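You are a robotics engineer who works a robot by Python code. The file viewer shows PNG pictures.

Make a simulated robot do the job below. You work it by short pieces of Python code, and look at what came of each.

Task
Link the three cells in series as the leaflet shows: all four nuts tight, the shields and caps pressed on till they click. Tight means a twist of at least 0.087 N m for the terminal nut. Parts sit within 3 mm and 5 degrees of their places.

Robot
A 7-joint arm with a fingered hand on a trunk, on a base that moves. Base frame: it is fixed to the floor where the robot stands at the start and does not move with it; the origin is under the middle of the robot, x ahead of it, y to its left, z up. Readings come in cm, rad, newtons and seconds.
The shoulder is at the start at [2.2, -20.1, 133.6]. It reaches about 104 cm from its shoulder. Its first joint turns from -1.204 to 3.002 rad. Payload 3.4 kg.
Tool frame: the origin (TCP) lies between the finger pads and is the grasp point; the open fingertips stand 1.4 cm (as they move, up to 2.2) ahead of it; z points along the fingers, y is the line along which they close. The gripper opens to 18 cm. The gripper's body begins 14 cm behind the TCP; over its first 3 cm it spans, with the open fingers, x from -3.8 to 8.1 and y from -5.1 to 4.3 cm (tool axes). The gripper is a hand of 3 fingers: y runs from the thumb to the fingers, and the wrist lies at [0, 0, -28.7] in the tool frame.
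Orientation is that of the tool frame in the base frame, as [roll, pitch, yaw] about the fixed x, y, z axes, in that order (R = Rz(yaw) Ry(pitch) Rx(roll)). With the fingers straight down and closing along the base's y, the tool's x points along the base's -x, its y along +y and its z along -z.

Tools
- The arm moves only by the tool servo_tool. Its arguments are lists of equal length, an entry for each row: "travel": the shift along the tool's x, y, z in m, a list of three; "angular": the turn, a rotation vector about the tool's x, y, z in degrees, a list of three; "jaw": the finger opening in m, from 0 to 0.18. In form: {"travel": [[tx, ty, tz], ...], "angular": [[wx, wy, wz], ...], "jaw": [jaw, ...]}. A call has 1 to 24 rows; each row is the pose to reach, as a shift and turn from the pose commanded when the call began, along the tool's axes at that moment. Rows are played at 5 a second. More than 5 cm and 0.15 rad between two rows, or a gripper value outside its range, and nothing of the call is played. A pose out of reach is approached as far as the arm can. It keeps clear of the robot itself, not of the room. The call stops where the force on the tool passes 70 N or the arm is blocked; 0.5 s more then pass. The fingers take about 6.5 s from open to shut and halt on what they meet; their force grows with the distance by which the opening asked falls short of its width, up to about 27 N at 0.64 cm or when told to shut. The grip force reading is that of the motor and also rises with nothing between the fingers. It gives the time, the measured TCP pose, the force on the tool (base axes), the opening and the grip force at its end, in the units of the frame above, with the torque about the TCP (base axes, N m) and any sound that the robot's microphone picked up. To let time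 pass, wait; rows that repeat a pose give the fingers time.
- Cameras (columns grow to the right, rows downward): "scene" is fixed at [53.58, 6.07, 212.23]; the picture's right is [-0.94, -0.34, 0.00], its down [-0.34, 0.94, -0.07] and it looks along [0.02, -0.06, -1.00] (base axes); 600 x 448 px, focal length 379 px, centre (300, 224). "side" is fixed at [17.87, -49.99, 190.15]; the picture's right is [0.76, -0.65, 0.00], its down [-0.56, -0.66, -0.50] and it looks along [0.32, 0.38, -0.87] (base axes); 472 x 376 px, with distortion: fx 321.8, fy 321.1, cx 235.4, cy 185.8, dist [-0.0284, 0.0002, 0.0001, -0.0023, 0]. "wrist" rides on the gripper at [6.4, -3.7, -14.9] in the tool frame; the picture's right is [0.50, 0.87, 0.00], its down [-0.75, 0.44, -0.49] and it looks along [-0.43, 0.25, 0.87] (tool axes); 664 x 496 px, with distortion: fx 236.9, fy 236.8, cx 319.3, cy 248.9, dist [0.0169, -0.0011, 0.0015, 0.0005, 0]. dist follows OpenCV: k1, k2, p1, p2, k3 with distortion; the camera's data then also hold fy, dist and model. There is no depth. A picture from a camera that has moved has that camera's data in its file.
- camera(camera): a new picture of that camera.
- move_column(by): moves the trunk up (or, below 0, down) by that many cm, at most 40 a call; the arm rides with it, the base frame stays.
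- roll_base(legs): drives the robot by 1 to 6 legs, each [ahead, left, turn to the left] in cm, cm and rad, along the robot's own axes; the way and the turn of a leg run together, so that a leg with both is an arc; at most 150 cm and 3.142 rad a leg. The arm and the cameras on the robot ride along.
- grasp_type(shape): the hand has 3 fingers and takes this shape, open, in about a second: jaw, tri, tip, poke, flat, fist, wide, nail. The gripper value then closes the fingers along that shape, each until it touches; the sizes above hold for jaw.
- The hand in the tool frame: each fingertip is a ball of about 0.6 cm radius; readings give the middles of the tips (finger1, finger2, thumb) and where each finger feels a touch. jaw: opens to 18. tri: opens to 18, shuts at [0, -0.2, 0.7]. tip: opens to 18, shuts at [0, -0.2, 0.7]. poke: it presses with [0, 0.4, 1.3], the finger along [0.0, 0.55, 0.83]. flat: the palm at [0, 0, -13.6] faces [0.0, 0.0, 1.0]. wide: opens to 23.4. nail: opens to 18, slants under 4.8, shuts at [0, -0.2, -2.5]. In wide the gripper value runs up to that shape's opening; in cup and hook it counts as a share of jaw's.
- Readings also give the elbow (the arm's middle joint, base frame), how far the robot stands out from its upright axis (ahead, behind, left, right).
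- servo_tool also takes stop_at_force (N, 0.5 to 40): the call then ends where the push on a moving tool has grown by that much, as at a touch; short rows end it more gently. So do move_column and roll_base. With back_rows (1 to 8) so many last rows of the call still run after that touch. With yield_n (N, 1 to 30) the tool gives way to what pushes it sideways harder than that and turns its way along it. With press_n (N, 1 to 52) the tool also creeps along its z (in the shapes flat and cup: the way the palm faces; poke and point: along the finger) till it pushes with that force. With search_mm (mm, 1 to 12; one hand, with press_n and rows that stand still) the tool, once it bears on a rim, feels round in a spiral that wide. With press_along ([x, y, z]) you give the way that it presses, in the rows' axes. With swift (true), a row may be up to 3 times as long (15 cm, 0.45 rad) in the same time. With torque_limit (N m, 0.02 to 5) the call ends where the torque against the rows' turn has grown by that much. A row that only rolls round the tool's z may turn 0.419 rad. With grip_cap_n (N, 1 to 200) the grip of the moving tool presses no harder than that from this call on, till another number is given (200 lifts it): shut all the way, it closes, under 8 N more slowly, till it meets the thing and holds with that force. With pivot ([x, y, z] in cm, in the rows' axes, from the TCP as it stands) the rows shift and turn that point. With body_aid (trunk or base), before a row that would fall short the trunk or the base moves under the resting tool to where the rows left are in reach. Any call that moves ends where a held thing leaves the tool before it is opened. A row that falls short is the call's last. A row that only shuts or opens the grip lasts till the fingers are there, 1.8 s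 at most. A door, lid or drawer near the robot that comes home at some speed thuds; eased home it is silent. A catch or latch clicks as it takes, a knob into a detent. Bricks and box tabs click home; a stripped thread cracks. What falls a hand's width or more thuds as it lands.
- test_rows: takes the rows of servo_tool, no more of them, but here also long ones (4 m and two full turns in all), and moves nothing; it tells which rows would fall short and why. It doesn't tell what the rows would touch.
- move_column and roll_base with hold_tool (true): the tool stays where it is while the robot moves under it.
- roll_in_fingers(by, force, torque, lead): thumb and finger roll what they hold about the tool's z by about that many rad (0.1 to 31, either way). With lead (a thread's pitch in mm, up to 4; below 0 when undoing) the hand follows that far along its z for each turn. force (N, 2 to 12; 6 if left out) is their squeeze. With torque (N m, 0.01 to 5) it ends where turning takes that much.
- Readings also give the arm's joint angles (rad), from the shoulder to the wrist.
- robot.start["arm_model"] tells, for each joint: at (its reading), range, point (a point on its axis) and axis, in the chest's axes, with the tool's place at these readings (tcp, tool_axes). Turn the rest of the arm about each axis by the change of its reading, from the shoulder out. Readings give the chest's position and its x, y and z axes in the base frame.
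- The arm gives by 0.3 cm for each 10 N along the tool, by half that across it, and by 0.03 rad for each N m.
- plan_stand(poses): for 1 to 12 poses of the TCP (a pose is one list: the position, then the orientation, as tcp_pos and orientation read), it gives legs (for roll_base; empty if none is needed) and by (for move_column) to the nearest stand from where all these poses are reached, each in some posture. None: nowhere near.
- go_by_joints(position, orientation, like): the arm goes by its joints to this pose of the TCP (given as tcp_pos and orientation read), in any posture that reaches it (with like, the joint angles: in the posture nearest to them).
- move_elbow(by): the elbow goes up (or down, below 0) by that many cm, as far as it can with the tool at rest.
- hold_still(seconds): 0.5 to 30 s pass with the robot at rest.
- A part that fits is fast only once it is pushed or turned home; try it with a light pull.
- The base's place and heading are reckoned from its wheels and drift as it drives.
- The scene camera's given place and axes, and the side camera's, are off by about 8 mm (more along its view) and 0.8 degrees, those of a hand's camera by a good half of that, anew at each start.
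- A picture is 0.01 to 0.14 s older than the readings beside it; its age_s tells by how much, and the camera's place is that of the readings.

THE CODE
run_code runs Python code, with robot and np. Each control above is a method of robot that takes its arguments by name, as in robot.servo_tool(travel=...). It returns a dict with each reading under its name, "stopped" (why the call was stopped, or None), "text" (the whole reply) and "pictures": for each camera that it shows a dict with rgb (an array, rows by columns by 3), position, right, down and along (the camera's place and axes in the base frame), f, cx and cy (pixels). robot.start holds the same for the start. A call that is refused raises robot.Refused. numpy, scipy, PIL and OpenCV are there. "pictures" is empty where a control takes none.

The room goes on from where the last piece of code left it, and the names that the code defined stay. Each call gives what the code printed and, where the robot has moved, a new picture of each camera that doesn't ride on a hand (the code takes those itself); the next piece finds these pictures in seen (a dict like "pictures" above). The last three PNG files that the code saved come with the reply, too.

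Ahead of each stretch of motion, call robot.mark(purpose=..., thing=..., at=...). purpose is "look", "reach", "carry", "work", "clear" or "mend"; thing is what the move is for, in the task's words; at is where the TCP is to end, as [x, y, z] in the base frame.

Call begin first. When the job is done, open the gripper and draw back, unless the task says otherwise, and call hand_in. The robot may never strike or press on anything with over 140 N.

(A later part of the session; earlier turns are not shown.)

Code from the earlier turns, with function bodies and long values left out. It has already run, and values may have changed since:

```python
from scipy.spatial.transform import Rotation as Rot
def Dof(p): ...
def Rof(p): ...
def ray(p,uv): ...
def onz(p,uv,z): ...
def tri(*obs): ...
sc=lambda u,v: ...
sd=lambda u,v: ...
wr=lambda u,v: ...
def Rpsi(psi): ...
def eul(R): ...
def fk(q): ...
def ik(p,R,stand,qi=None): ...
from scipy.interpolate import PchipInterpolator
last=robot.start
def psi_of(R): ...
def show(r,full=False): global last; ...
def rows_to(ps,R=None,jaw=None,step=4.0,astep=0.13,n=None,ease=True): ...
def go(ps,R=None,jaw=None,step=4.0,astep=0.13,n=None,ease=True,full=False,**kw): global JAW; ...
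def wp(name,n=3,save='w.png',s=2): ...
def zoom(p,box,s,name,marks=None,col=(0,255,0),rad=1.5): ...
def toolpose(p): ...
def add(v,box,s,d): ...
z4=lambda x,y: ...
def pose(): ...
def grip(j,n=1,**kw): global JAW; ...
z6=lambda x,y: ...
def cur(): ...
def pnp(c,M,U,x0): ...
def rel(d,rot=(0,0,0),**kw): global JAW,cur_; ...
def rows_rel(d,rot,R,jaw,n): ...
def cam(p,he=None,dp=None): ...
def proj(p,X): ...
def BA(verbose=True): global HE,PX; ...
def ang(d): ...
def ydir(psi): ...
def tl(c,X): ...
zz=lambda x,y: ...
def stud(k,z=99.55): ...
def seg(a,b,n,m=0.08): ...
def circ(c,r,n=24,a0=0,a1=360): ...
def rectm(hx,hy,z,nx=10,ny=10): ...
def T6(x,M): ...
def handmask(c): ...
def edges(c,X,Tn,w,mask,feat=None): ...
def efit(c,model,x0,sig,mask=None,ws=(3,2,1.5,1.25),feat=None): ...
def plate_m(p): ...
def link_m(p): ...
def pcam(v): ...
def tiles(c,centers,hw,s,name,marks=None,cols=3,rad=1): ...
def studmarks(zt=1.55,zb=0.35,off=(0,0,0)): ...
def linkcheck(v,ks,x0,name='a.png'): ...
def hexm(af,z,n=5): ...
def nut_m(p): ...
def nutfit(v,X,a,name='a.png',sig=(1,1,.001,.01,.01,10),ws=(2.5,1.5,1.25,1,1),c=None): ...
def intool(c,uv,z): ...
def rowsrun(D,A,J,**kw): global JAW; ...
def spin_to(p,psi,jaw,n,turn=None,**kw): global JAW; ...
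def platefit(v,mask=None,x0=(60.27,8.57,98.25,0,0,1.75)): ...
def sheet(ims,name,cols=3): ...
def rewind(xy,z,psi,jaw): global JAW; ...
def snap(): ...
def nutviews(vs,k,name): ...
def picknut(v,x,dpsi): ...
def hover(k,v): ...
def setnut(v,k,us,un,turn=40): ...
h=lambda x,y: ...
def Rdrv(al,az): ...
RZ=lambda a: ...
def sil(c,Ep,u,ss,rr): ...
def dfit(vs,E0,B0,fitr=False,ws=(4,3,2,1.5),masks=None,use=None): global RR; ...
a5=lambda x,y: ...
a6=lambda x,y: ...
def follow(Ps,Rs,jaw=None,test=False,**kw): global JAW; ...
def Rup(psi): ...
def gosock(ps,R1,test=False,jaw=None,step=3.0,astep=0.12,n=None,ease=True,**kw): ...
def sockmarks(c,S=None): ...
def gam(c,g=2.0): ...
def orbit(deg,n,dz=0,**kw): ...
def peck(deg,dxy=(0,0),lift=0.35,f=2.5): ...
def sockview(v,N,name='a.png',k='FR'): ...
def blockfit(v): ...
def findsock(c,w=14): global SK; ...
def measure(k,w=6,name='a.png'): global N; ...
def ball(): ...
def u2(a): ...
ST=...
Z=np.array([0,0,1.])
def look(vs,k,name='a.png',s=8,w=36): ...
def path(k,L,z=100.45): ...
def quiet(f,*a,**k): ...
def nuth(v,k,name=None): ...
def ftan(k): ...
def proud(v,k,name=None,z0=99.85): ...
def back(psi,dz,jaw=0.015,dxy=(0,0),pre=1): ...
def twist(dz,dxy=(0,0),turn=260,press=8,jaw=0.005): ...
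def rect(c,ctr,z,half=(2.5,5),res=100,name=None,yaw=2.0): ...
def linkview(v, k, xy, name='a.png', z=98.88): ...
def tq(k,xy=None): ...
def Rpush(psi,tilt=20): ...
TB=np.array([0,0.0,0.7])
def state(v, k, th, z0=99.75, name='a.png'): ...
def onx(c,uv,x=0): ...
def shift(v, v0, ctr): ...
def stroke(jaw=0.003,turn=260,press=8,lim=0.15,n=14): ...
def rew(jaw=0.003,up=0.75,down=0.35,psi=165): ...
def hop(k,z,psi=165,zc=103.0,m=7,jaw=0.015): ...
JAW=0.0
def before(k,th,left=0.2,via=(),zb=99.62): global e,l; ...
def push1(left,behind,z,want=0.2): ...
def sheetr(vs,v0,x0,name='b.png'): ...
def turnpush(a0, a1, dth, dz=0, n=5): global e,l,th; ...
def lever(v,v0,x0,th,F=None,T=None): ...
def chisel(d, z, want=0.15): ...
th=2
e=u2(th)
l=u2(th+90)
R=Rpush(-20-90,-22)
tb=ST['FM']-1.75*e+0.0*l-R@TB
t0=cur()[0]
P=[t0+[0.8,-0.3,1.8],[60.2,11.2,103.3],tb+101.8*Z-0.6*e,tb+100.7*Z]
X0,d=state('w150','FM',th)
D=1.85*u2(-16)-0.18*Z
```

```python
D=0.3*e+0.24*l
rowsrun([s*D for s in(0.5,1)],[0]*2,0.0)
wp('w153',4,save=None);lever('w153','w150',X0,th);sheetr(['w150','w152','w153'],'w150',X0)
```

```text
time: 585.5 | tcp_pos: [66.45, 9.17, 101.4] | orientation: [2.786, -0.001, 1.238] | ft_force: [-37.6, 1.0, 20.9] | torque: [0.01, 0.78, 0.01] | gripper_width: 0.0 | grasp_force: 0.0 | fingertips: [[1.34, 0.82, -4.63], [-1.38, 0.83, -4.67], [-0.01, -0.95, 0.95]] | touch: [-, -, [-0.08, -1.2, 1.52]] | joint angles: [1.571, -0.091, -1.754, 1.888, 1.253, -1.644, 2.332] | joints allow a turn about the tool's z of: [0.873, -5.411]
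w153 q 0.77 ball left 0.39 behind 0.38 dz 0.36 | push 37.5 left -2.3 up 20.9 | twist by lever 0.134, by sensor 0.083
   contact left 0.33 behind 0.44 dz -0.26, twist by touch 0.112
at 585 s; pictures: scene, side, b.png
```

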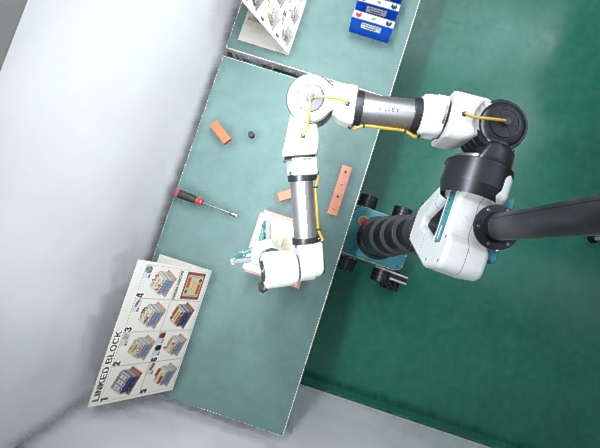

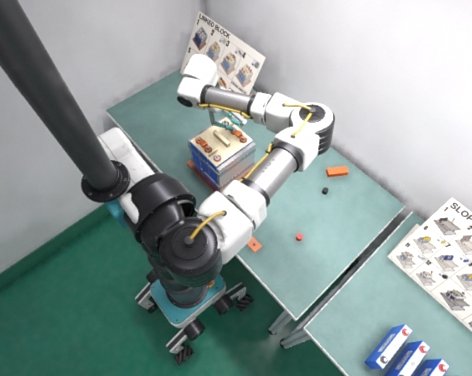

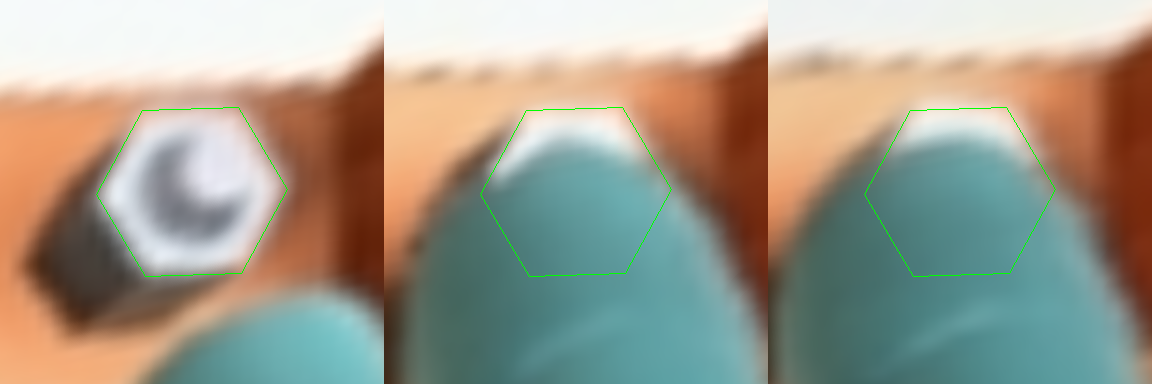

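```python
D=0.35*e+0.1*l
rowsrun([s*D for s in(0.5,1)],[0]*2,0.0)
wp('w154',4,save=None);lever('w154','w150',X0,th)
A=0.4*e+0.05*l+1.85*u2(-16)+0.65*e+0.34*l;u=-A-1.6*e
if last['ft_force'][2]>5:
    rowsrun([s*u+z*Z for s,z in((0.15,0),(0.4,0),(0.65,0.1),(0.88,0.3),(1,0.6))],[0]*5,0.0)
    x,d=state('w155','FM',th)
```

```text
time: 587.0 | tcp_pos: [68.83, 8.87, 100.51] | orientation: [2.755, -0.005, 1.225] | ft_force: [-0.2, -0.8, -0.3] | torque: [0.01, -0.02, 0.01] | gripper_width: 0.0 | grasp_force: 0.0 | fingertips: [[1.34, 0.82, -4.63], [-1.38, 0.83, -4.67], [-0.04, -0.03, 0.67]] | joint angles: [1.567, -0.093, -1.78, 1.866, 1.213, -1.639, 2.334] | joints allow a turn about the tool's z of: [0.873, -5.411]
w154 q 0.63 ball left -0.23 behind -2.76 dz 0.02 | push 0.2 left 0.8 up -0.3 | twist by lever 0.003, by sensor -0.011
at 587 s; pictures: scene, side
```

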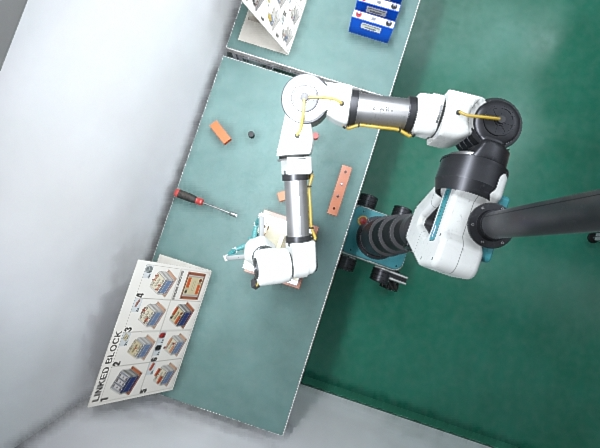

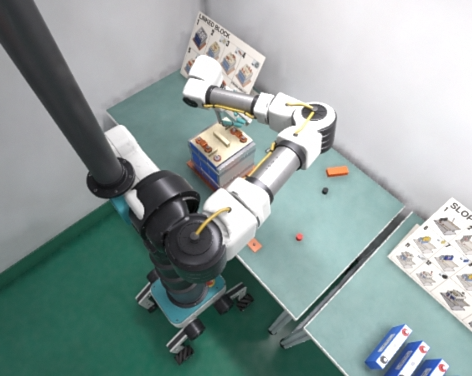

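```python
robot.mark(purpose='reach',thing='terminal nut',at=[56.0,8.3,100.8])
def follow2(Ps,Rs,jaw=None,test=False,**kw):
    # like follow, but keeps the rotation vector unwrapped past half a turn
    global JAW
    t,R=cur();j=JAW if jaw is None else jaw;an=[];pv=np.zeros(3)
    for Q in Rs:
        v=Rot.from_matrix(R.T@Q).as_rotvec();m=np.linalg.norm(v)
        if m>1e-6:
            w=v*(m-2*np.pi)/m
            if np.linalg.norm(w-pv)<np.linalg.norm(v-pv): v=w
        an.append(np.degrees(v).tolist());pv=v
    rw=dict(travel=((np.array(Ps)-t)@R/100).tolist(),angular=an,jaw=[j]*len(Ps) if np.isscalar(j) else list(j))
    if test: return robot.test_rows(**rw)['text']
    r=robot.servo_tool(**rw,**kw);JAW=rw['jaw'][-1];return show(r)
def curve(W,s):
    W=np.array(W,float);d=np.r_[0,np.cumsum(np.linalg.norm(np.diff(W,axis=0),axis=1))];return PchipInterpolator(d/d[-1],W)(s)
th=180;e=u2(th);l=u2(th+90);R=Rpush(74,-22);tb=ST['NM']-1.7*e-R@TB;t0=cur()[0]
s=np.arange(1,25)/24
Ps=curve([t0,t0+[0.3,0,2.4],[65,8.6,103.8],[60,8.4,103.8],tb+102.0*Z-0.5*e,tb+101.2*Z],s);Rs=[Rpush(-110+184*u,-22) for u in s]
print(follow2(Ps,Rs,0.0,test=True).split('\n')[0])
follow2(Ps,Rs,0.0)
go([tb+100.1*Z],R,0.0,n=3)
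X0,d=state('w155','NM',th);proud('w155','FM','b.png',99.76);proud('w155','FR','c.png',99.76)
```

```text
every row is in reach
time: 592.3 | tcp_pos: [55.86, 8.42, 101.87] | orientation: [2.754, -0.002, -1.85] | ft_force: [0.4, 0.4, 0.3] | torque: [-0.02, -0.03, -0.01] | gripper_width: 0.0 | grasp_force: 0.2 | fingertips: [[1.34, 0.82, -4.63], [-1.38, 0.83, -4.67], [-0.04, -0.03, 0.67]] | joint angles: [1.597, 0.093, -1.656, 1.861, 1.92, -1.319, -1.154] | joints allow a turn about the tool's z of: [4.712, -1.92]
time: 593.3 | tcp_pos: [56.08, 8.37, 100.74] | orientation: [2.764, -0.003, -1.851] | ft_force: [-0.1, 0.1, -0.3] | torque: [0.01, -0.02, 0.02] | gripper_width: 0.0 | grasp_force: 0.1 | fingertips: [[1.34, 0.82, -4.63], [-1.38, 0.83, -4.67], [-0.04, -0.03, 0.67]] | joint angles: [1.587, 0.091, -1.672, 1.855, 1.897, -1.312, -1.155] | joints allow a turn about the tool's z of: [4.712, -1.745]
w155 NM nut [54.1   8.37] in tool [0.57 1.41 1.64] stud proud 0.161 turn 28.9 sc 0.30
ball left -0.12 behind 1.80 z 100.12 | F push -0.1 left 0.1 up -0.3 | torque 0.022
w155 FM nut [66.22  8.75] in tool [-3.15 -9.31 -2.63] stud proud -0.077 turn 23.6 sc 0.35
w155 FR nut [66.38  3.8 ] in tool [  1.57 -10.73  -3.18] stud proud 0.143 turn 17.2 sc 0.35
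at 593 s; pictures: scene, side, a.png, b.png, c.png
```

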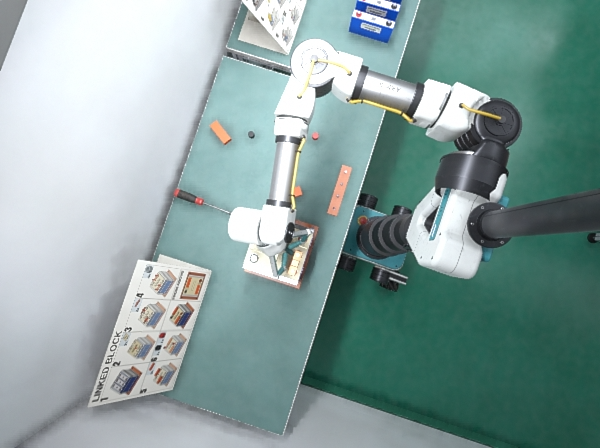

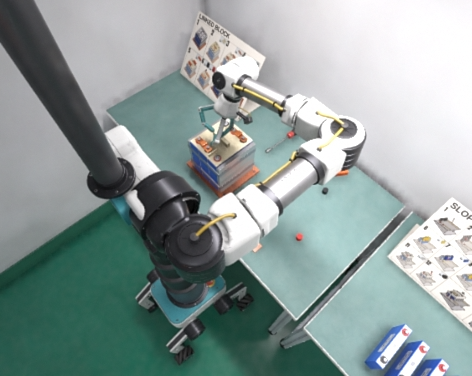

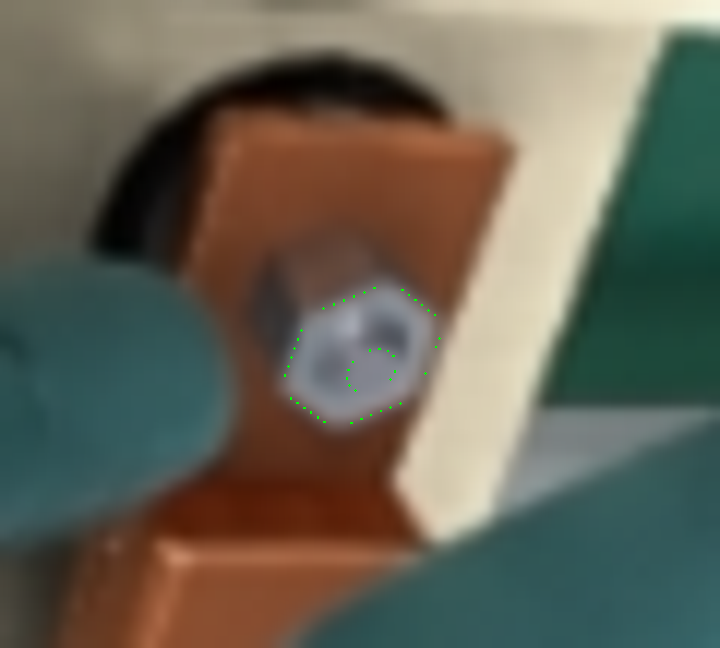

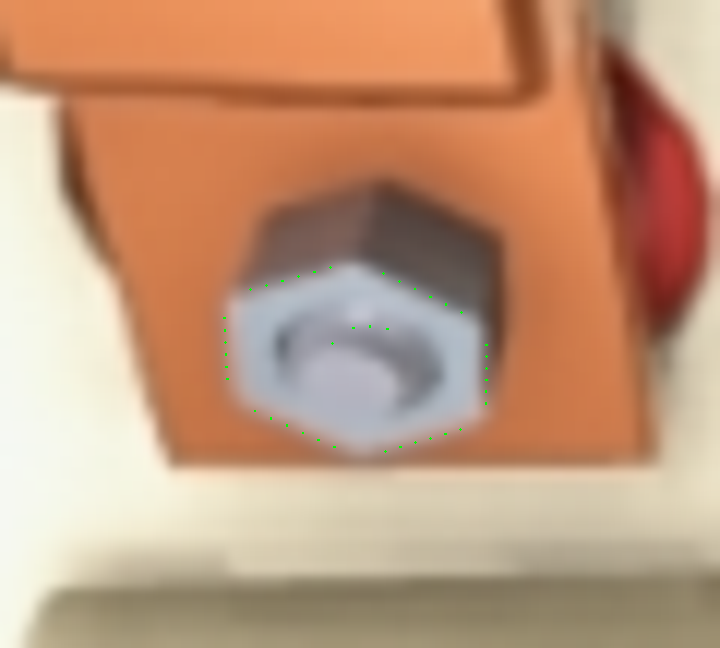

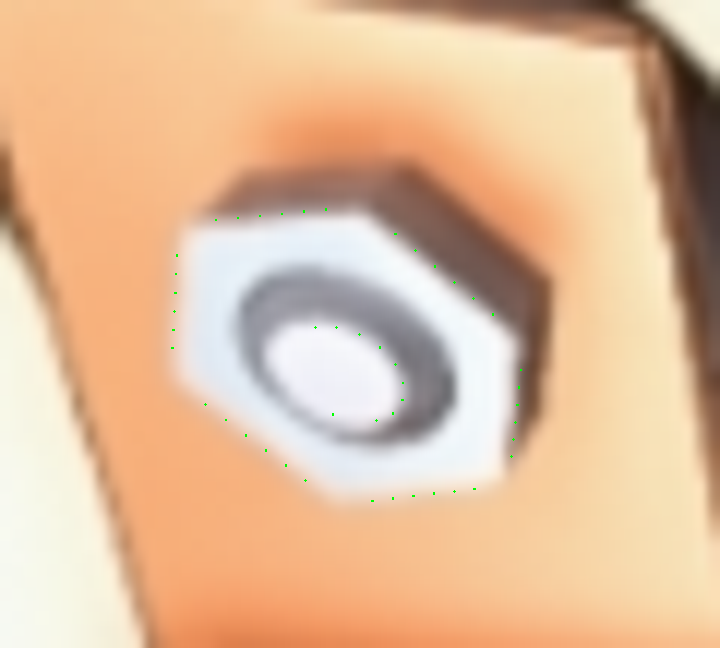

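```python
robot.mark(purpose='work',thing='terminal nut',at=[54.2,8.2,101.0])
th=176;e=u2(th);l=u2(th+90)
b=np.r_[d[:2],100.12]
rowsrun([a*e+lf*l+zz*Z-b for a,lf,zz in((-1.4,0.1,99.95),(-1.15,0.12,99.72),(-1.05,0.12,99.62),(-0.6,0.12,99.6),(-0.05,0.12,99.6),(0.5,0.12,99.62))],[0]*6,0.0)
wp('w156',4,save=None);lever('w156','w155',X0,th);sheetr(['w155','w156'],'w155',X0)
```

```text
time: 595.1 | tcp_pos: [54.73, 8.13, 100.59] | orientation: [2.774, 0.002, -1.854] | ft_force: [15.1, -0.7, 7.2] | torque: [0.0, -0.2, 0.02] | gripper_width: 0.0 | grasp_force: 0.1 | fingertips: [[1.34, 0.82, -4.63], [-1.38, 0.83, -4.67], [0.02, -0.66, 0.86]] | touch: [-, -, [0.05, -0.51, 1.15]] | joint angles: [1.587, 0.098, -1.676, 1.918, 1.868, -1.29, -1.094] | joints allow a turn about the tool's z of: [4.712, -1.92]
w156 q 0.86 ball left 0.14 behind 0.87 dz -0.16 | push 15.1 left 0.4 up 7.2 | twist by lever 0.023, by sensor 0.034
   contact left 0.14 behind 0.62 dz -0.38, twist by touch 0.023
at 595 s; pictures: scene, side, b.png
```

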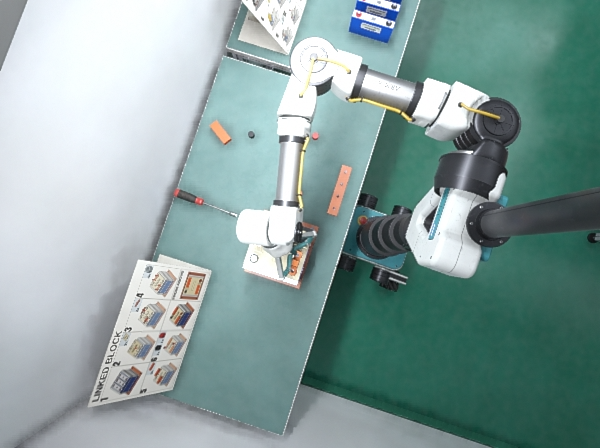

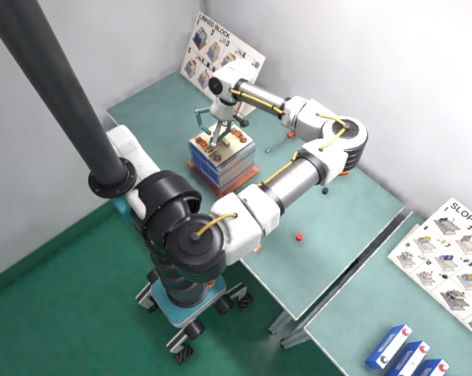

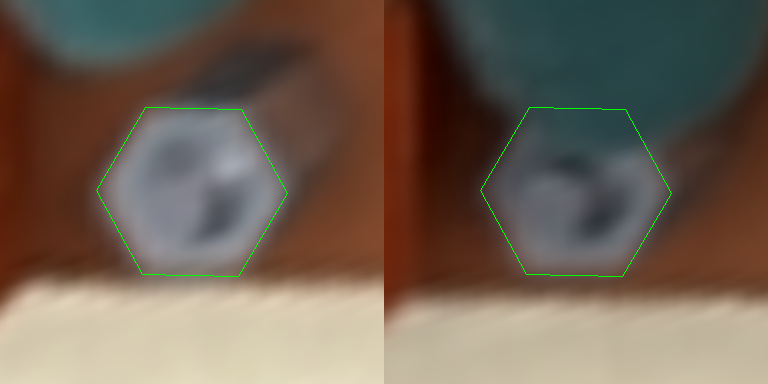

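```python
D=2.35*e+0.05*l+0.5*Z
rowsrun([s*D for s in(0.2,0.42,0.64,0.85,1)],[0]*5,0.0)
wp('w157',4,save=None);lever('w157','w155',X0,th);sheetr(['w155','w156','w157'],'w155',X0)
```

```text
time: 597.5 | tcp_pos: [51.61, 8.18, 100.87] | orientation: [2.763, -0.006, -1.852] | ft_force: [1.0, 0.1, 0.0] | torque: [-0.01, 0.02, 0.02] | gripper_width: 0.0 | grasp_force: 0.0 | fingertips: [[1.34, 0.82, -4.63], [-1.38, 0.83, -4.67], [0.03, 0.02, 0.67]] | joint angles: [1.592, 0.093, -1.688, 1.984, 1.864, -1.258, -1.037] | joints allow a turn about the tool's z of: [4.712, -1.92]
w157 q 0.78 ball left 0.24 behind -2.68 dz 0.42 | push 1.0 left 0.2 up 0.0 | twist by lever 0.003, by sensor 0.019
at 598 s; pictures: scene, side, b.png
```

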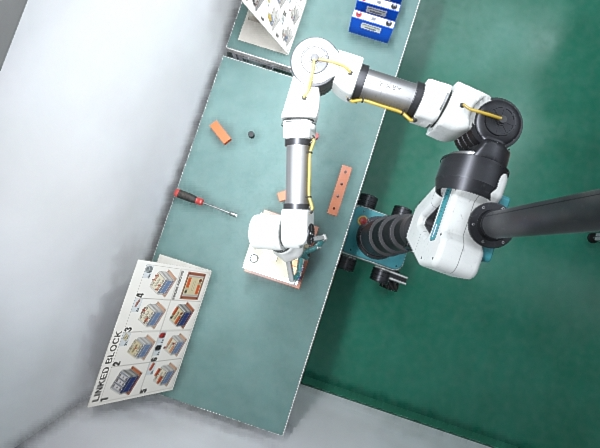

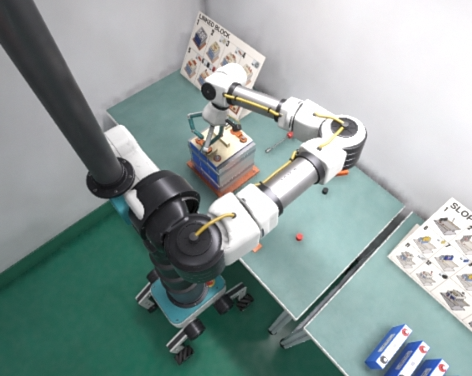

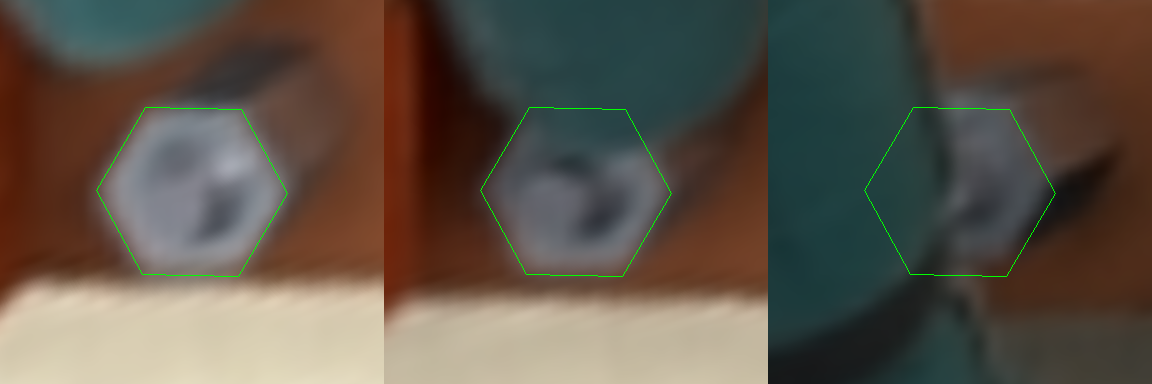

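```python
th=170;e=u2(th);l=u2(th+90);R=Rpush(68,-22);ST['NM']=np.array([54.08,8.37,0]);tb=ST['NM']-1.7*e-R@TB;t0=cur()[0]
go([t0+[0.3,0,0.8],t0+[2.0,-0.1,1.2],tb+100.9*Z+0.4*e,tb+100.1*Z],R,0.0,n=9)
X0,d=state('w158','NM',th)
```

```text
time: 600.6 | tcp_pos: [56.0, 7.98, 100.67] | orientation: [2.755, 0.001, -1.949] | ft_force: [0.5, -0.5, 0.0] | torque: [0.02, 0.0, 0.01] | gripper_width: 0.0 | grasp_force: 0.1 | fingertips: [[1.34, 0.82, -4.63], [-1.38, 0.83, -4.67], [0.03, 0.02, 0.67]] | joint angles: [1.574, 0.131, -1.674, 1.904, 1.868, -1.271, -1.052] | joints allow a turn about the tool's z of: [4.712, -1.92]
w158 NM nut [54.15  8.31] in tool [0.39 1.34 1.52] stud proud -0.032 turn 28.4 sc 0.32
ball left -0.04 behind 1.58 z 100.04 | F push 0.6 left -0.4 up 0.0 | torque 0.002
at 601 s; pictures: scene, side, a.png
```

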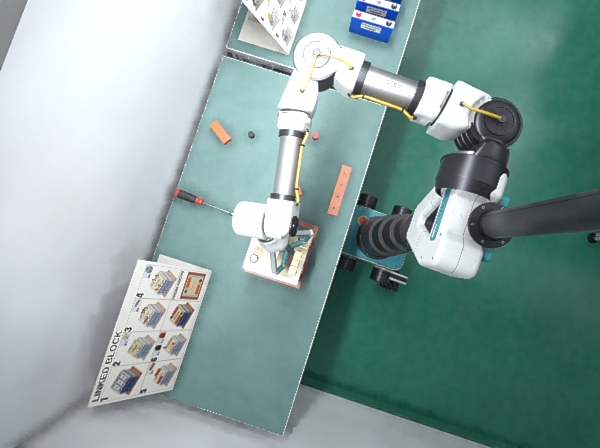

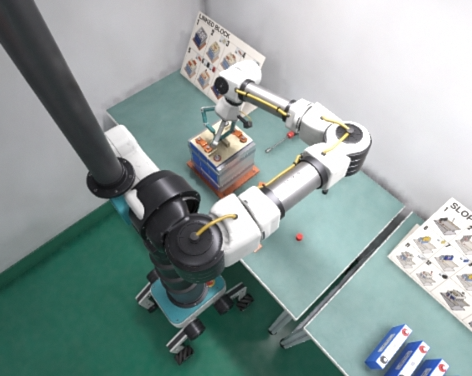

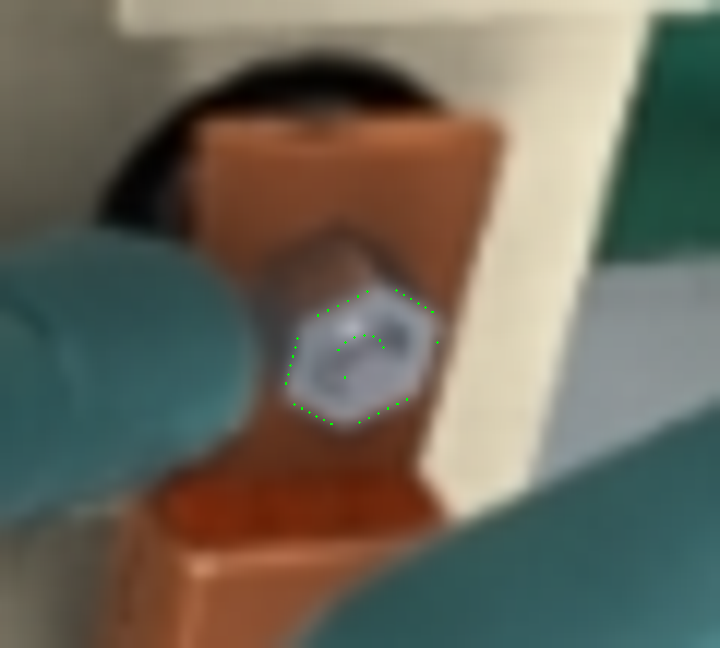

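```python
th=178;e=u2(th);l=u2(th+90)
chisel(d-0.03*e,100.07,-0.03)
wp('w159',4,save=None);lever('w159','w158',X0,th);sheetr(['w158','w159'],'w158',X0)
```

```text
time: 602.2 | tcp_pos: [54.92, 8.31, 100.93] | orientation: [2.764, 0.009, -1.954] | ft_force: [13.1, 0.0, 9.2] | torque: [0.02, -0.15, 0.01] | gripper_width: 0.0 | grasp_force: 0.0 | fingertips: [[1.34, 0.82, -4.63], [-1.38, 0.83, -4.67], [0.0, -0.42, 0.87]] | touch: [-, -, [0.22, -0.29, 1.31]] | joint angles: [1.587, 0.126, -1.682, 1.946, 1.85, -1.244, -1.002] | joints allow a turn about the tool's z of: [4.712, -1.92]
w159 q 0.90 ball left -0.04 behind 0.73 dz 0.13 | push 13.1 left 0.5 up 9.2 | twist by lever -0.003, by sensor 0.006
   contact left 0.07 behind 0.39 dz -0.23, twist by touch 0.011
at 602 s; pictures: scene, side, b.png
```

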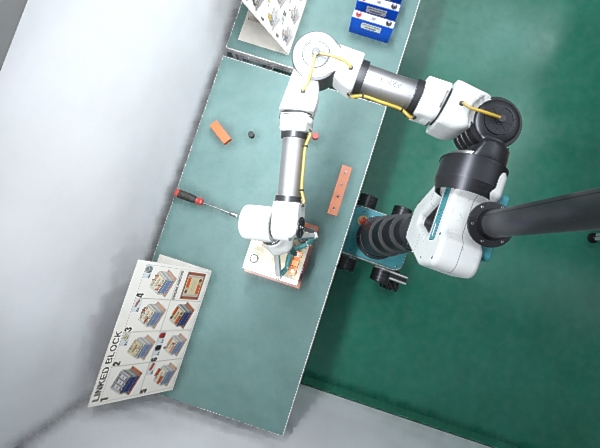

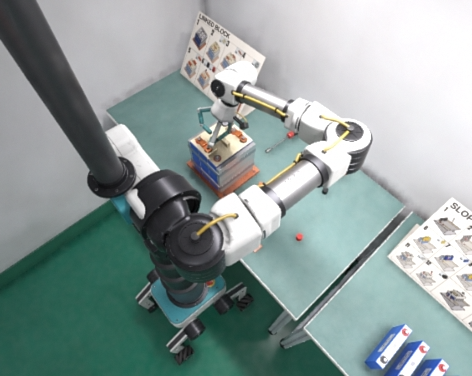

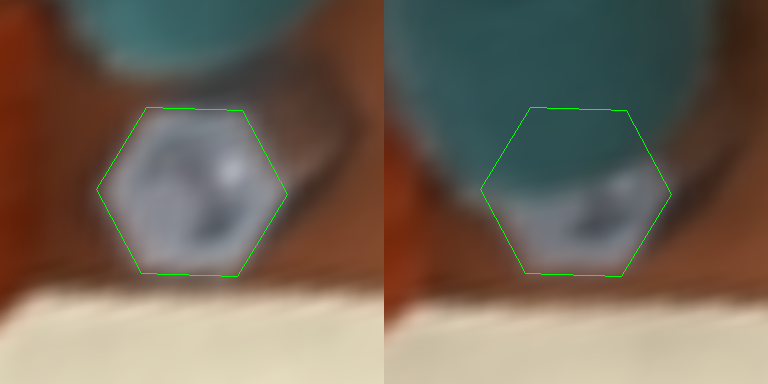

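```python
D=1.85*e+0.1*l-0.15*Z
rowsrun([s*D for s in(0.25,0.5,0.78,1)],[0]*4,0.0)
wp('w160',4,save=None);lever('w160','w158',X0,th);sheetr(['w158','w159','w160'],'w158',X0)
```

```text
time: 603.6 | tcp_pos: [54.24, 8.4, 101.34] | orientation: [2.787, 0.023, -1.959] | ft_force: [35.1, 1.9, 18.0] | torque: [-0.04, -0.69, 0.09] | gripper_width: 0.0 | grasp_force: 0.1 | fingertips: [[1.34, 0.82, -4.63], [-1.38, 0.83, -4.67], [-0.03, -0.79, 0.94]] | touch: [-, -, [0.07, -0.95, 1.53]] | joint angles: [1.6, 0.127, -1.682, 1.998, 1.813, -1.23, -0.946] | joints allow a turn about the tool's z of: [4.538, -2.094]
w160 q 0.83 ball left 0.04 behind 0.53 dz 0.43 | push 35.0 left 3.1 up 18.0 | twist by lever 0.028, by sensor 0.066
   contact left 0.07 behind 0.46 dz -0.18, twist by touch 0.039
at 604 s; pictures: scene, side, b.png
```

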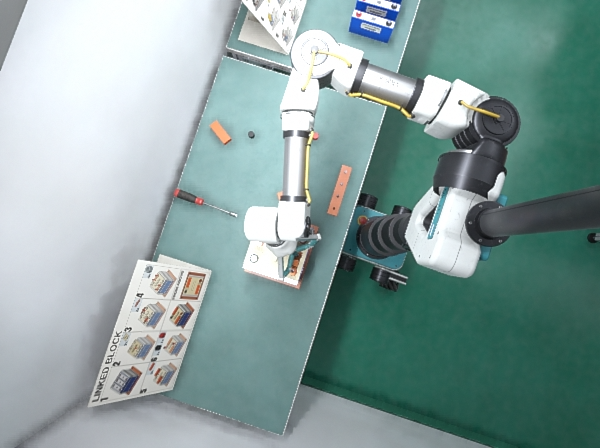

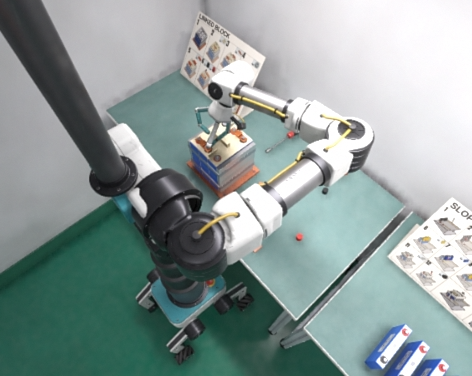

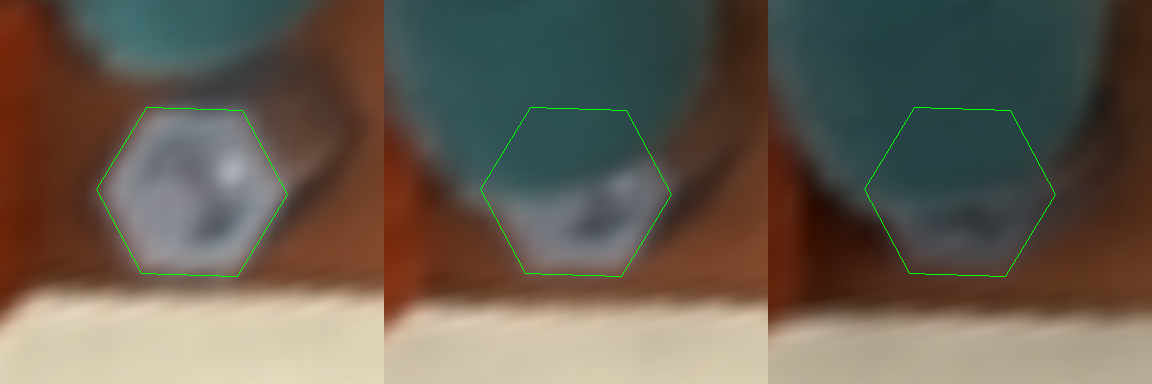

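```python
D=0.4*l-0.1*Z
rowsrun([s*D for s in(0.5,1)],[0]*2,0.0)
wp('w161',4,save=None);lever('w161','w158',X0,th);sheetr(['w158','w160','w161'],'w158',X0)
```

```text
time: 605.4 | tcp_pos: [52.44, 7.79, 100.26] | orientation: [2.754, 0.0, -1.947] | ft_force: [0.0, -0.1, -0.1] | torque: [0.02, 0.02, 0.0] | gripper_width: 0.0 | grasp_force: 0.1 | fingertips: [[1.34, 0.82, -4.63], [-1.38, 0.83, -4.67], [0.01, -0.08, 0.75]] | joint angles: [1.574, 0.136, -1.696, 2.007, 1.827, -1.223, -0.958] | joints allow a turn about the tool's z of: [4.538, -2.094]
w161 q 0.75 ball left 0.60 behind -1.87 dz -0.21 | push 0.0 left -0.1 up -0.1 | twist by lever -0.000, by sensor 0.002
at 605 s; pictures: scene, side, b.png
```

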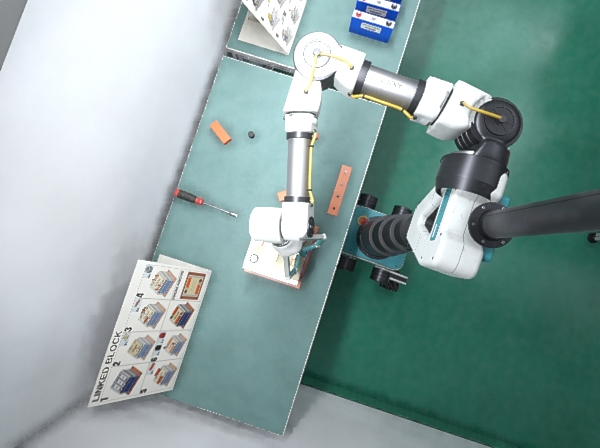

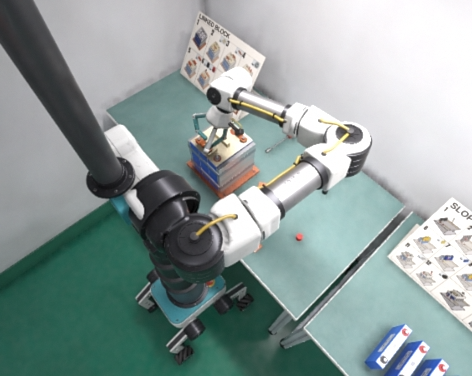

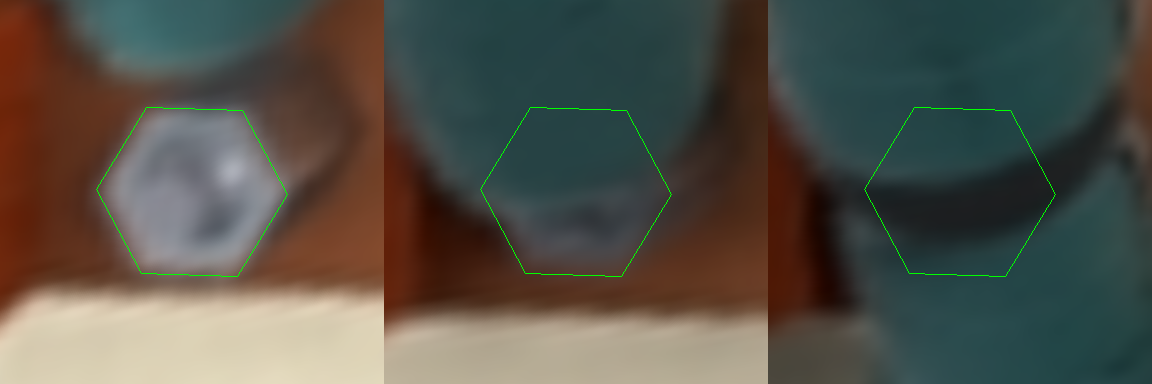

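```python
th=170;e=u2(th);l=u2(th+90);R=Rpush(72,-22);tb=ST['NM']-1.7*e-R@TB;t0=cur()[0]
go([t0+[0.2,0,1.0],t0+[1.6,0.1,1.7],tb+100.9*Z+0.4*e,tb+100.15*Z],R,0.0,n=9)
X0,d=state('w162','NM',th);proud('w162','FM','b.png',99.76);proud('w162','FR',None,99.76)
```

```text
time: 608.5 | tcp_pos: [55.88, 8.11, 100.86] | orientation: [2.76, 0.001, -1.894] | ft_force: [0.5, -0.3, 0.7] | torque: [0.0, 0.01, 0.02] | gripper_width: 0.0 | grasp_force: 0.0 | fingertips: [[1.34, 0.82, -4.63], [-1.38, 0.83, -4.67], [0.01, -0.08, 0.75]] | joint angles: [1.574, 0.113, -1.676, 1.888, 1.873, -1.288, -1.103] | joints allow a turn about the tool's z of: [4.712, -1.92]
w162 NM nut [54.12  8.35] in tool [0.27 1.2  1.6 ] stud proud 0.184 turn 14.5 sc 0.32
ball left -0.03 behind 1.53 z 100.06 | F push 0.5 left -0.2 up 0.7 | torque 0.016
w162 FM nut [66.26  8.74] in tool [-3.96 -9.37 -2.64] stud proud -0.041 turn 25.8 sc 0.36
w162 FR nut [66.43  3.78] in tool [  0.7  -10.98  -3.29] stud proud 0.183 turn 16.4 sc 0.34
at 608 s; pictures: scene, side, a.png, b.png
```

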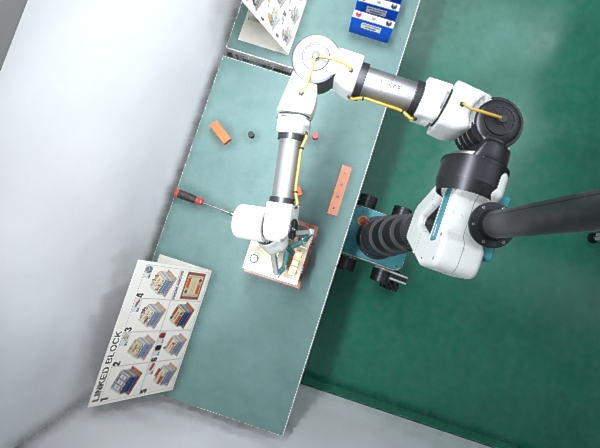

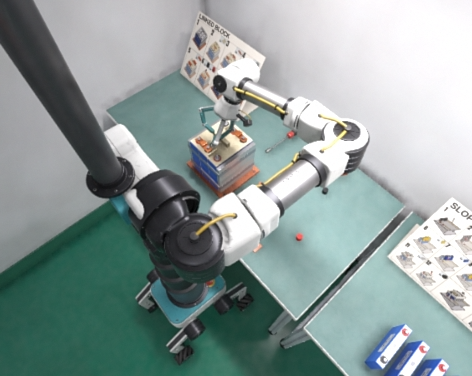

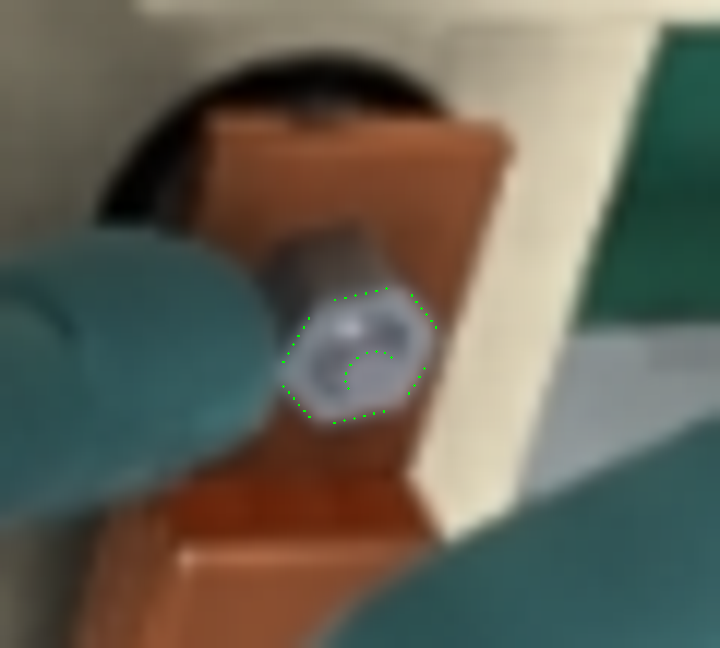

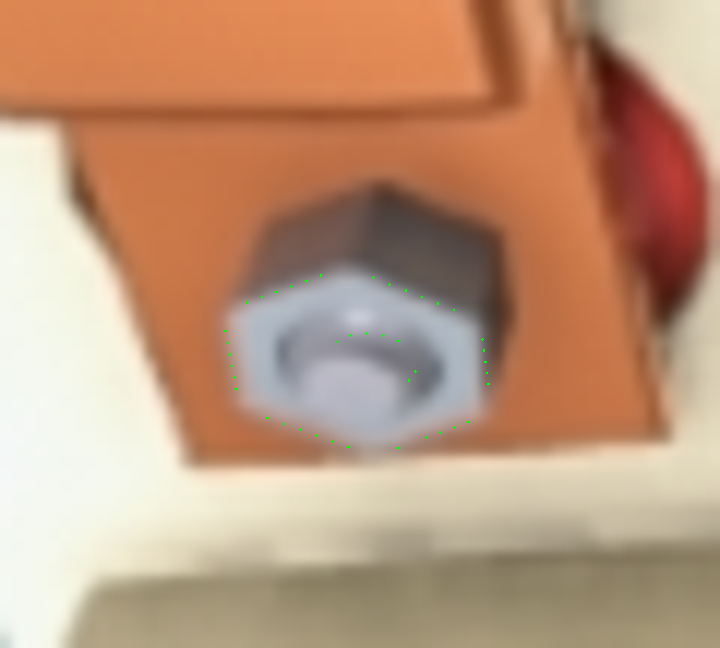

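```python
th=164.5;e=u2(th);l=u2(th+90)
chisel(d+0.05*e,100.13,0.15)
D=1.85*e+0.1*l-0.15*Z
rowsrun([s*D for s in(0.25,0.5,0.78,1)],[0]*4,0.0)
wp('w163',4,save=None);lever('w163','w162',X0,th);sheetr(['w162','w163'],'w162',X0)
```

```text
time: 610.0 | tcp_pos: [54.68, 7.93, 100.98] | orientation: [2.766, 0.005, -1.892] | ft_force: [12.3, -4.0, 11.3] | torque: [-0.06, -0.13, 0.0] | gripper_width: 0.0 | grasp_force: 0.1 | fingertips: [[1.34, 0.82, -4.63], [-1.38, 0.83, -4.67], [-0.02, -0.29, 0.82]] | touch: [-, -, [0.03, -0.46, 1.26]] | joint angles: [1.578, 0.113, -1.672, 1.93, 1.859, -1.281, -1.063] | joints allow a turn about the tool's z of: [4.712, -1.92]
time: 611.4 | tcp_pos: [54.16, 8.07, 101.5] | orientation: [2.79, 0.009, -1.899] | ft_force: [31.8, -11.1, 23.7] | torque: [-0.19, -0.69, 0.04] | gripper_width: 0.0 | grasp_force: 0.1 | fingertips: [[1.34, 0.82, -4.63], [-1.38, 0.83, -4.67], [0.0, -0.85, 0.94]] | touch: [-, -, [-0.08, -1.06, 1.6]] | joint angles: [1.597, 0.098, -1.682, 1.962, 1.834, -1.265, -1.009] | joints allow a turn about the tool's z of: [4.712, -1.92]
w163 q 0.76 ball left 0.25 behind 0.55 dz 0.49 | push 33.6 left -2.2 up 23.7 | twist by lever 0.072, by sensor 0.116
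   contact left 0.16 behind 0.52 dz -0.20, twist by touch 0.042
at 611 s; pictures: scene, side, b.png
```

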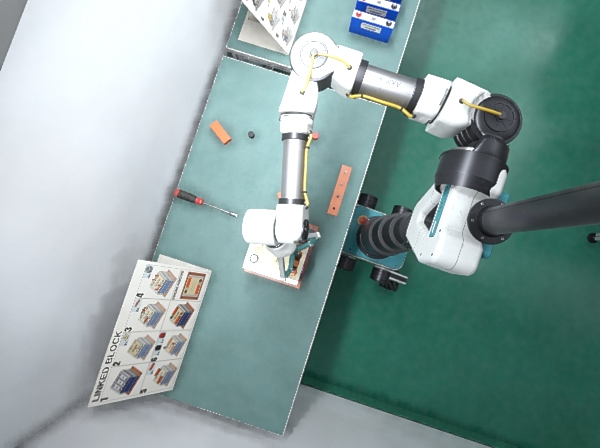

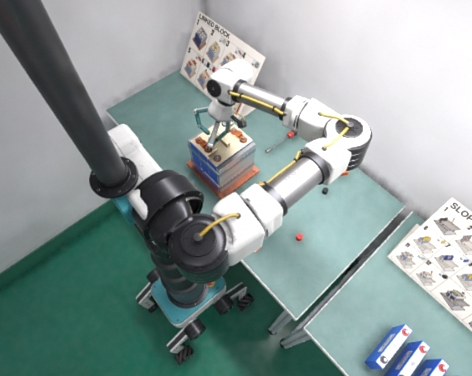

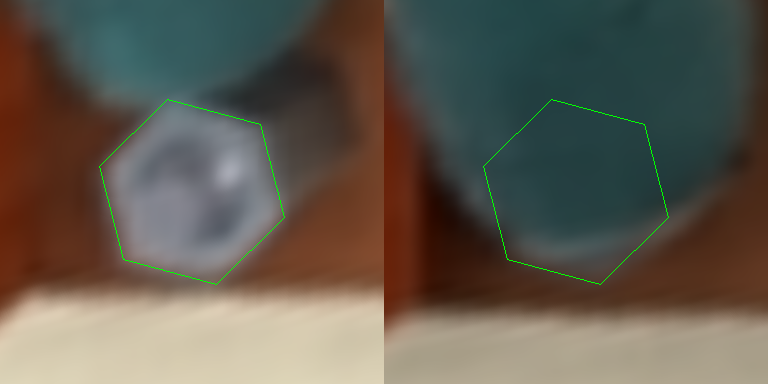

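```python
D=0.5*l+0.15*e
rowsrun([s*D for s in(0.35,0.7,1)],[0]*3,0.0)
wp('w164',4,save=None);lever('w164','w162',X0,th)
```

```text
time: 612.3 | tcp_pos: [54.11, 8.21, 101.43] | orientation: [2.796, 0.015, -1.899] | ft_force: [36.6, -3.6, 21.4] | torque: [-0.1, -0.77, 0.02] | gripper_width: 0.0 | grasp_force: 0.1 | fingertips: [[1.34, 0.82, -4.63], [-1.38, 0.83, -4.67], [0.05, -0.88, 0.88]] | touch: [-, -, [-0.08, -1.07, 1.51]] | joint angles: [1.599, 0.106, -1.682, 1.979, 1.824, -1.258, -1.0] | joints allow a turn about the tool's z of: [4.712, -1.92]
w164 q 0.77 ball left 0.26 behind 0.51 dz 0.49 | push 36.2 left 6.3 up 21.4 | twist by lever 0.125, by sensor 0.107
   contact left 0.16 behind 0.48 dz -0.17, twist by touch 0.090
at 612 s; pictures: scene, side
```

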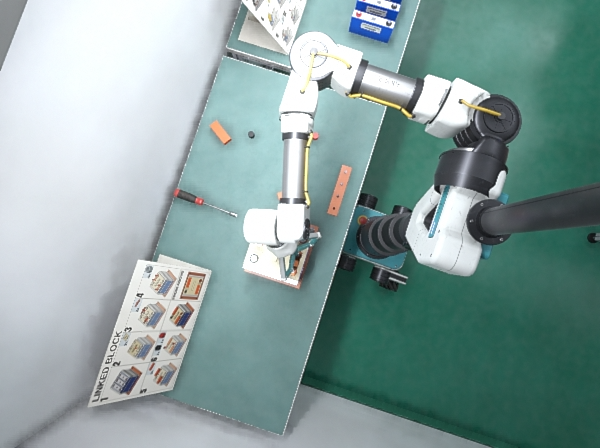

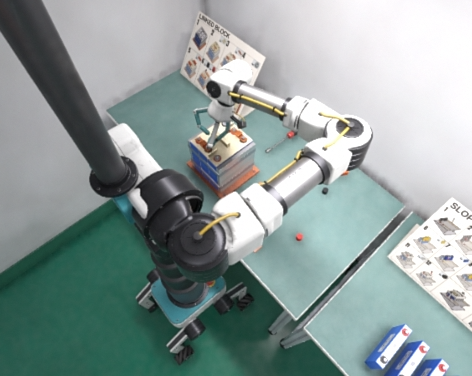

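```python
rowsrun([0.13*l,0.25*l],[0]*2,0.0)
wp('w165',4,save=None);lever('w165','w162',X0,th)
u=-(2.4*e+1.05*l)-1.6*e+0.15*l
if last['ft_force'][2]>5:
    rowsrun([s*u+z*Z-w*l for s,z,w in((0.15,0,0.2),(0.4,0,0.3),(0.65,0.1,0.25),(0.88,0.3,0.1),(1,0.6,0))],[0]*5,0.0)
    x,d=state('w166','NM',th)
```

```text
time: 612.9 | tcp_pos: [53.96, 8.13, 101.4] | orientation: [2.793, 0.021, -1.898] | ft_force: [36.4, 0.5, 19.9] | torque: [0.01, -0.76, 0.05] | gripper_width: 0.0 | grasp_force: 0.1 | fingertips: [[1.34, 0.82, -4.63], [-1.38, 0.83, -4.67], [0.0, -0.94, 0.86]] | touch: [-, -, [-0.03, -1.04, 1.4]] | joint angles: [1.597, 0.115, -1.682, 1.99, 1.82, -1.251, -1.0] | joints allow a turn about the tool's z of: [4.712, -1.92]
w165 q 0.77 ball left 0.29 behind 0.54 dz 0.50 | push 34.9 left 10.2 up 19.9 | twist by lever 0.151, by sensor 0.142
   contact left 0.24 behind 0.45 dz -0.04, twist by touch 0.130
time: 614.5 | tcp_pos: [55.76, 7.75, 100.79] | orientation: [2.755, -0.003, -1.889] | ft_force: [-0.2, -0.2, -0.2] | torque: [-0.04, 0.01, 0.02] | gripper_width: 0.0 | grasp_force: 0.0 | fingertips: [[1.34, 0.82, -4.63], [-1.38, 0.83, -4.67], [-0.06, 0.5, 0.58]] | joint angles: [1.566, 0.119, -1.67, 1.888, 1.873, -1.299, -1.114] | joints allow a turn about the tool's z of: [4.712, -1.92]
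w166 NM nut [54.07  8.32] in tool [-0.02  1.2   1.61] stud proud 0.014 turn 9.7 sc 0.43
ball left 0.00 behind 1.03 z 100.44 | F push -0.1 left -0.2 up -0.2 | torque 0.016
at 614 s; pictures: scene, side, a.png
```

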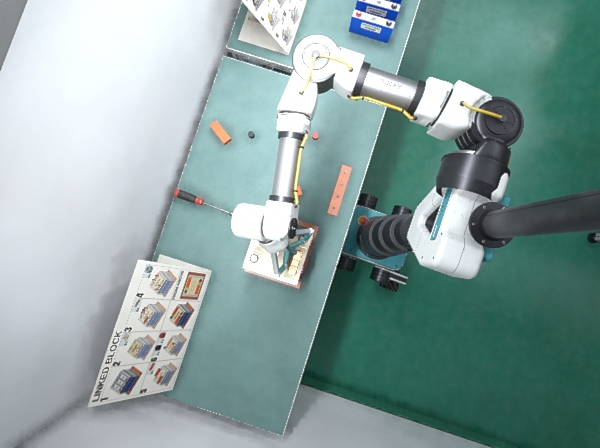

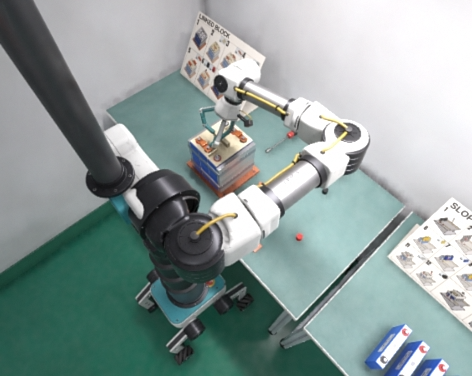

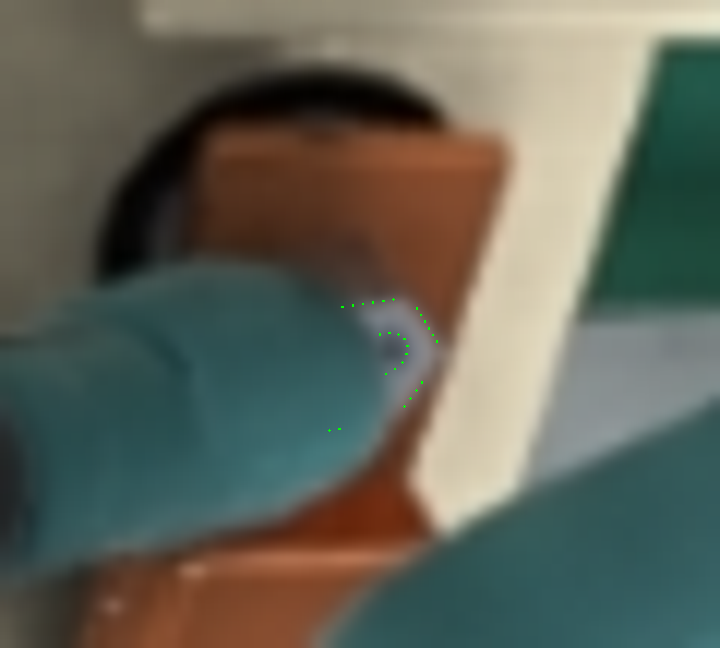

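```python
robot.mark(purpose='reach',thing='terminal nut',at=[68.2,8.5,100.8])
ST['FM']=np.array([66.24,8.78,0])
th=174.5;e=u2(th);l=u2(th+90);R=Rpush(78,-22);tb=ST['FM']-1.75*e+0.1*l-R@TB;t0=cur()[0]
go([t0+[0.7,0,1.6],[60.2,8.0,103.0],[65.5,8.3,102.6],tb+101.0*Z+0.2*e,tb+100.5*Z],R,0.0,step=1.8)
go([tb+100.12*Z],R,0.0,n=2)
X0,d=state('w167','FM',th);proud('w167','NM','b.png',99.76)
```

```text
time: 617.1 | tcp_pos: [68.47, 8.35, 101.23] | orientation: [2.757, 0.004, -1.788] | ft_force: [0.3, 0.1, 0.5] | torque: [0.01, -0.02, -0.02] | gripper_width: 0.0 | grasp_force: 0.1 | fingertips: [[1.34, 0.82, -4.63], [-1.38, 0.83, -4.67], [0.0, 0.01, 0.71]] | joint angles: [1.534, 0.002, -1.62, 1.401, 1.92, -1.499, -1.546] | joints allow a turn about the tool's z of: [5.061, -1.396]
time: 618.5 | tcp_pos: [68.0, 8.49, 100.84] | orientation: [2.762, -0.003, -1.779] | ft_force: [0.1, -0.3, -0.2] | torque: [0.02, -0.01, 0.02] | gripper_width: 0.0 | grasp_force: 0.0 | fingertips: [[1.34, 0.82, -4.63], [-1.38, 0.83, -4.67], [0.0, 0.01, 0.71]] | joint angles: [1.531, -0.003, -1.625, 1.407, 1.913, -1.499, -1.545] | joints allow a turn about the tool's z of: [5.061, -1.396]
w167 FM nut [66.25  8.88] in tool [-0.01  1.25  1.66] stud proud -0.124 turn 22.3 sc 0.32
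ball left 0.18 behind 1.49 z 100.17 | F push 0.1 left -0.3 up -0.2 | torque 0.015
w167 NM nut [54.08  8.37] in tool [ 3.   12.21  6.04] stud proud 0.000 turn 0.0 sc 0.60
at 618 s; pictures: scene, side, a.png, b.png
```

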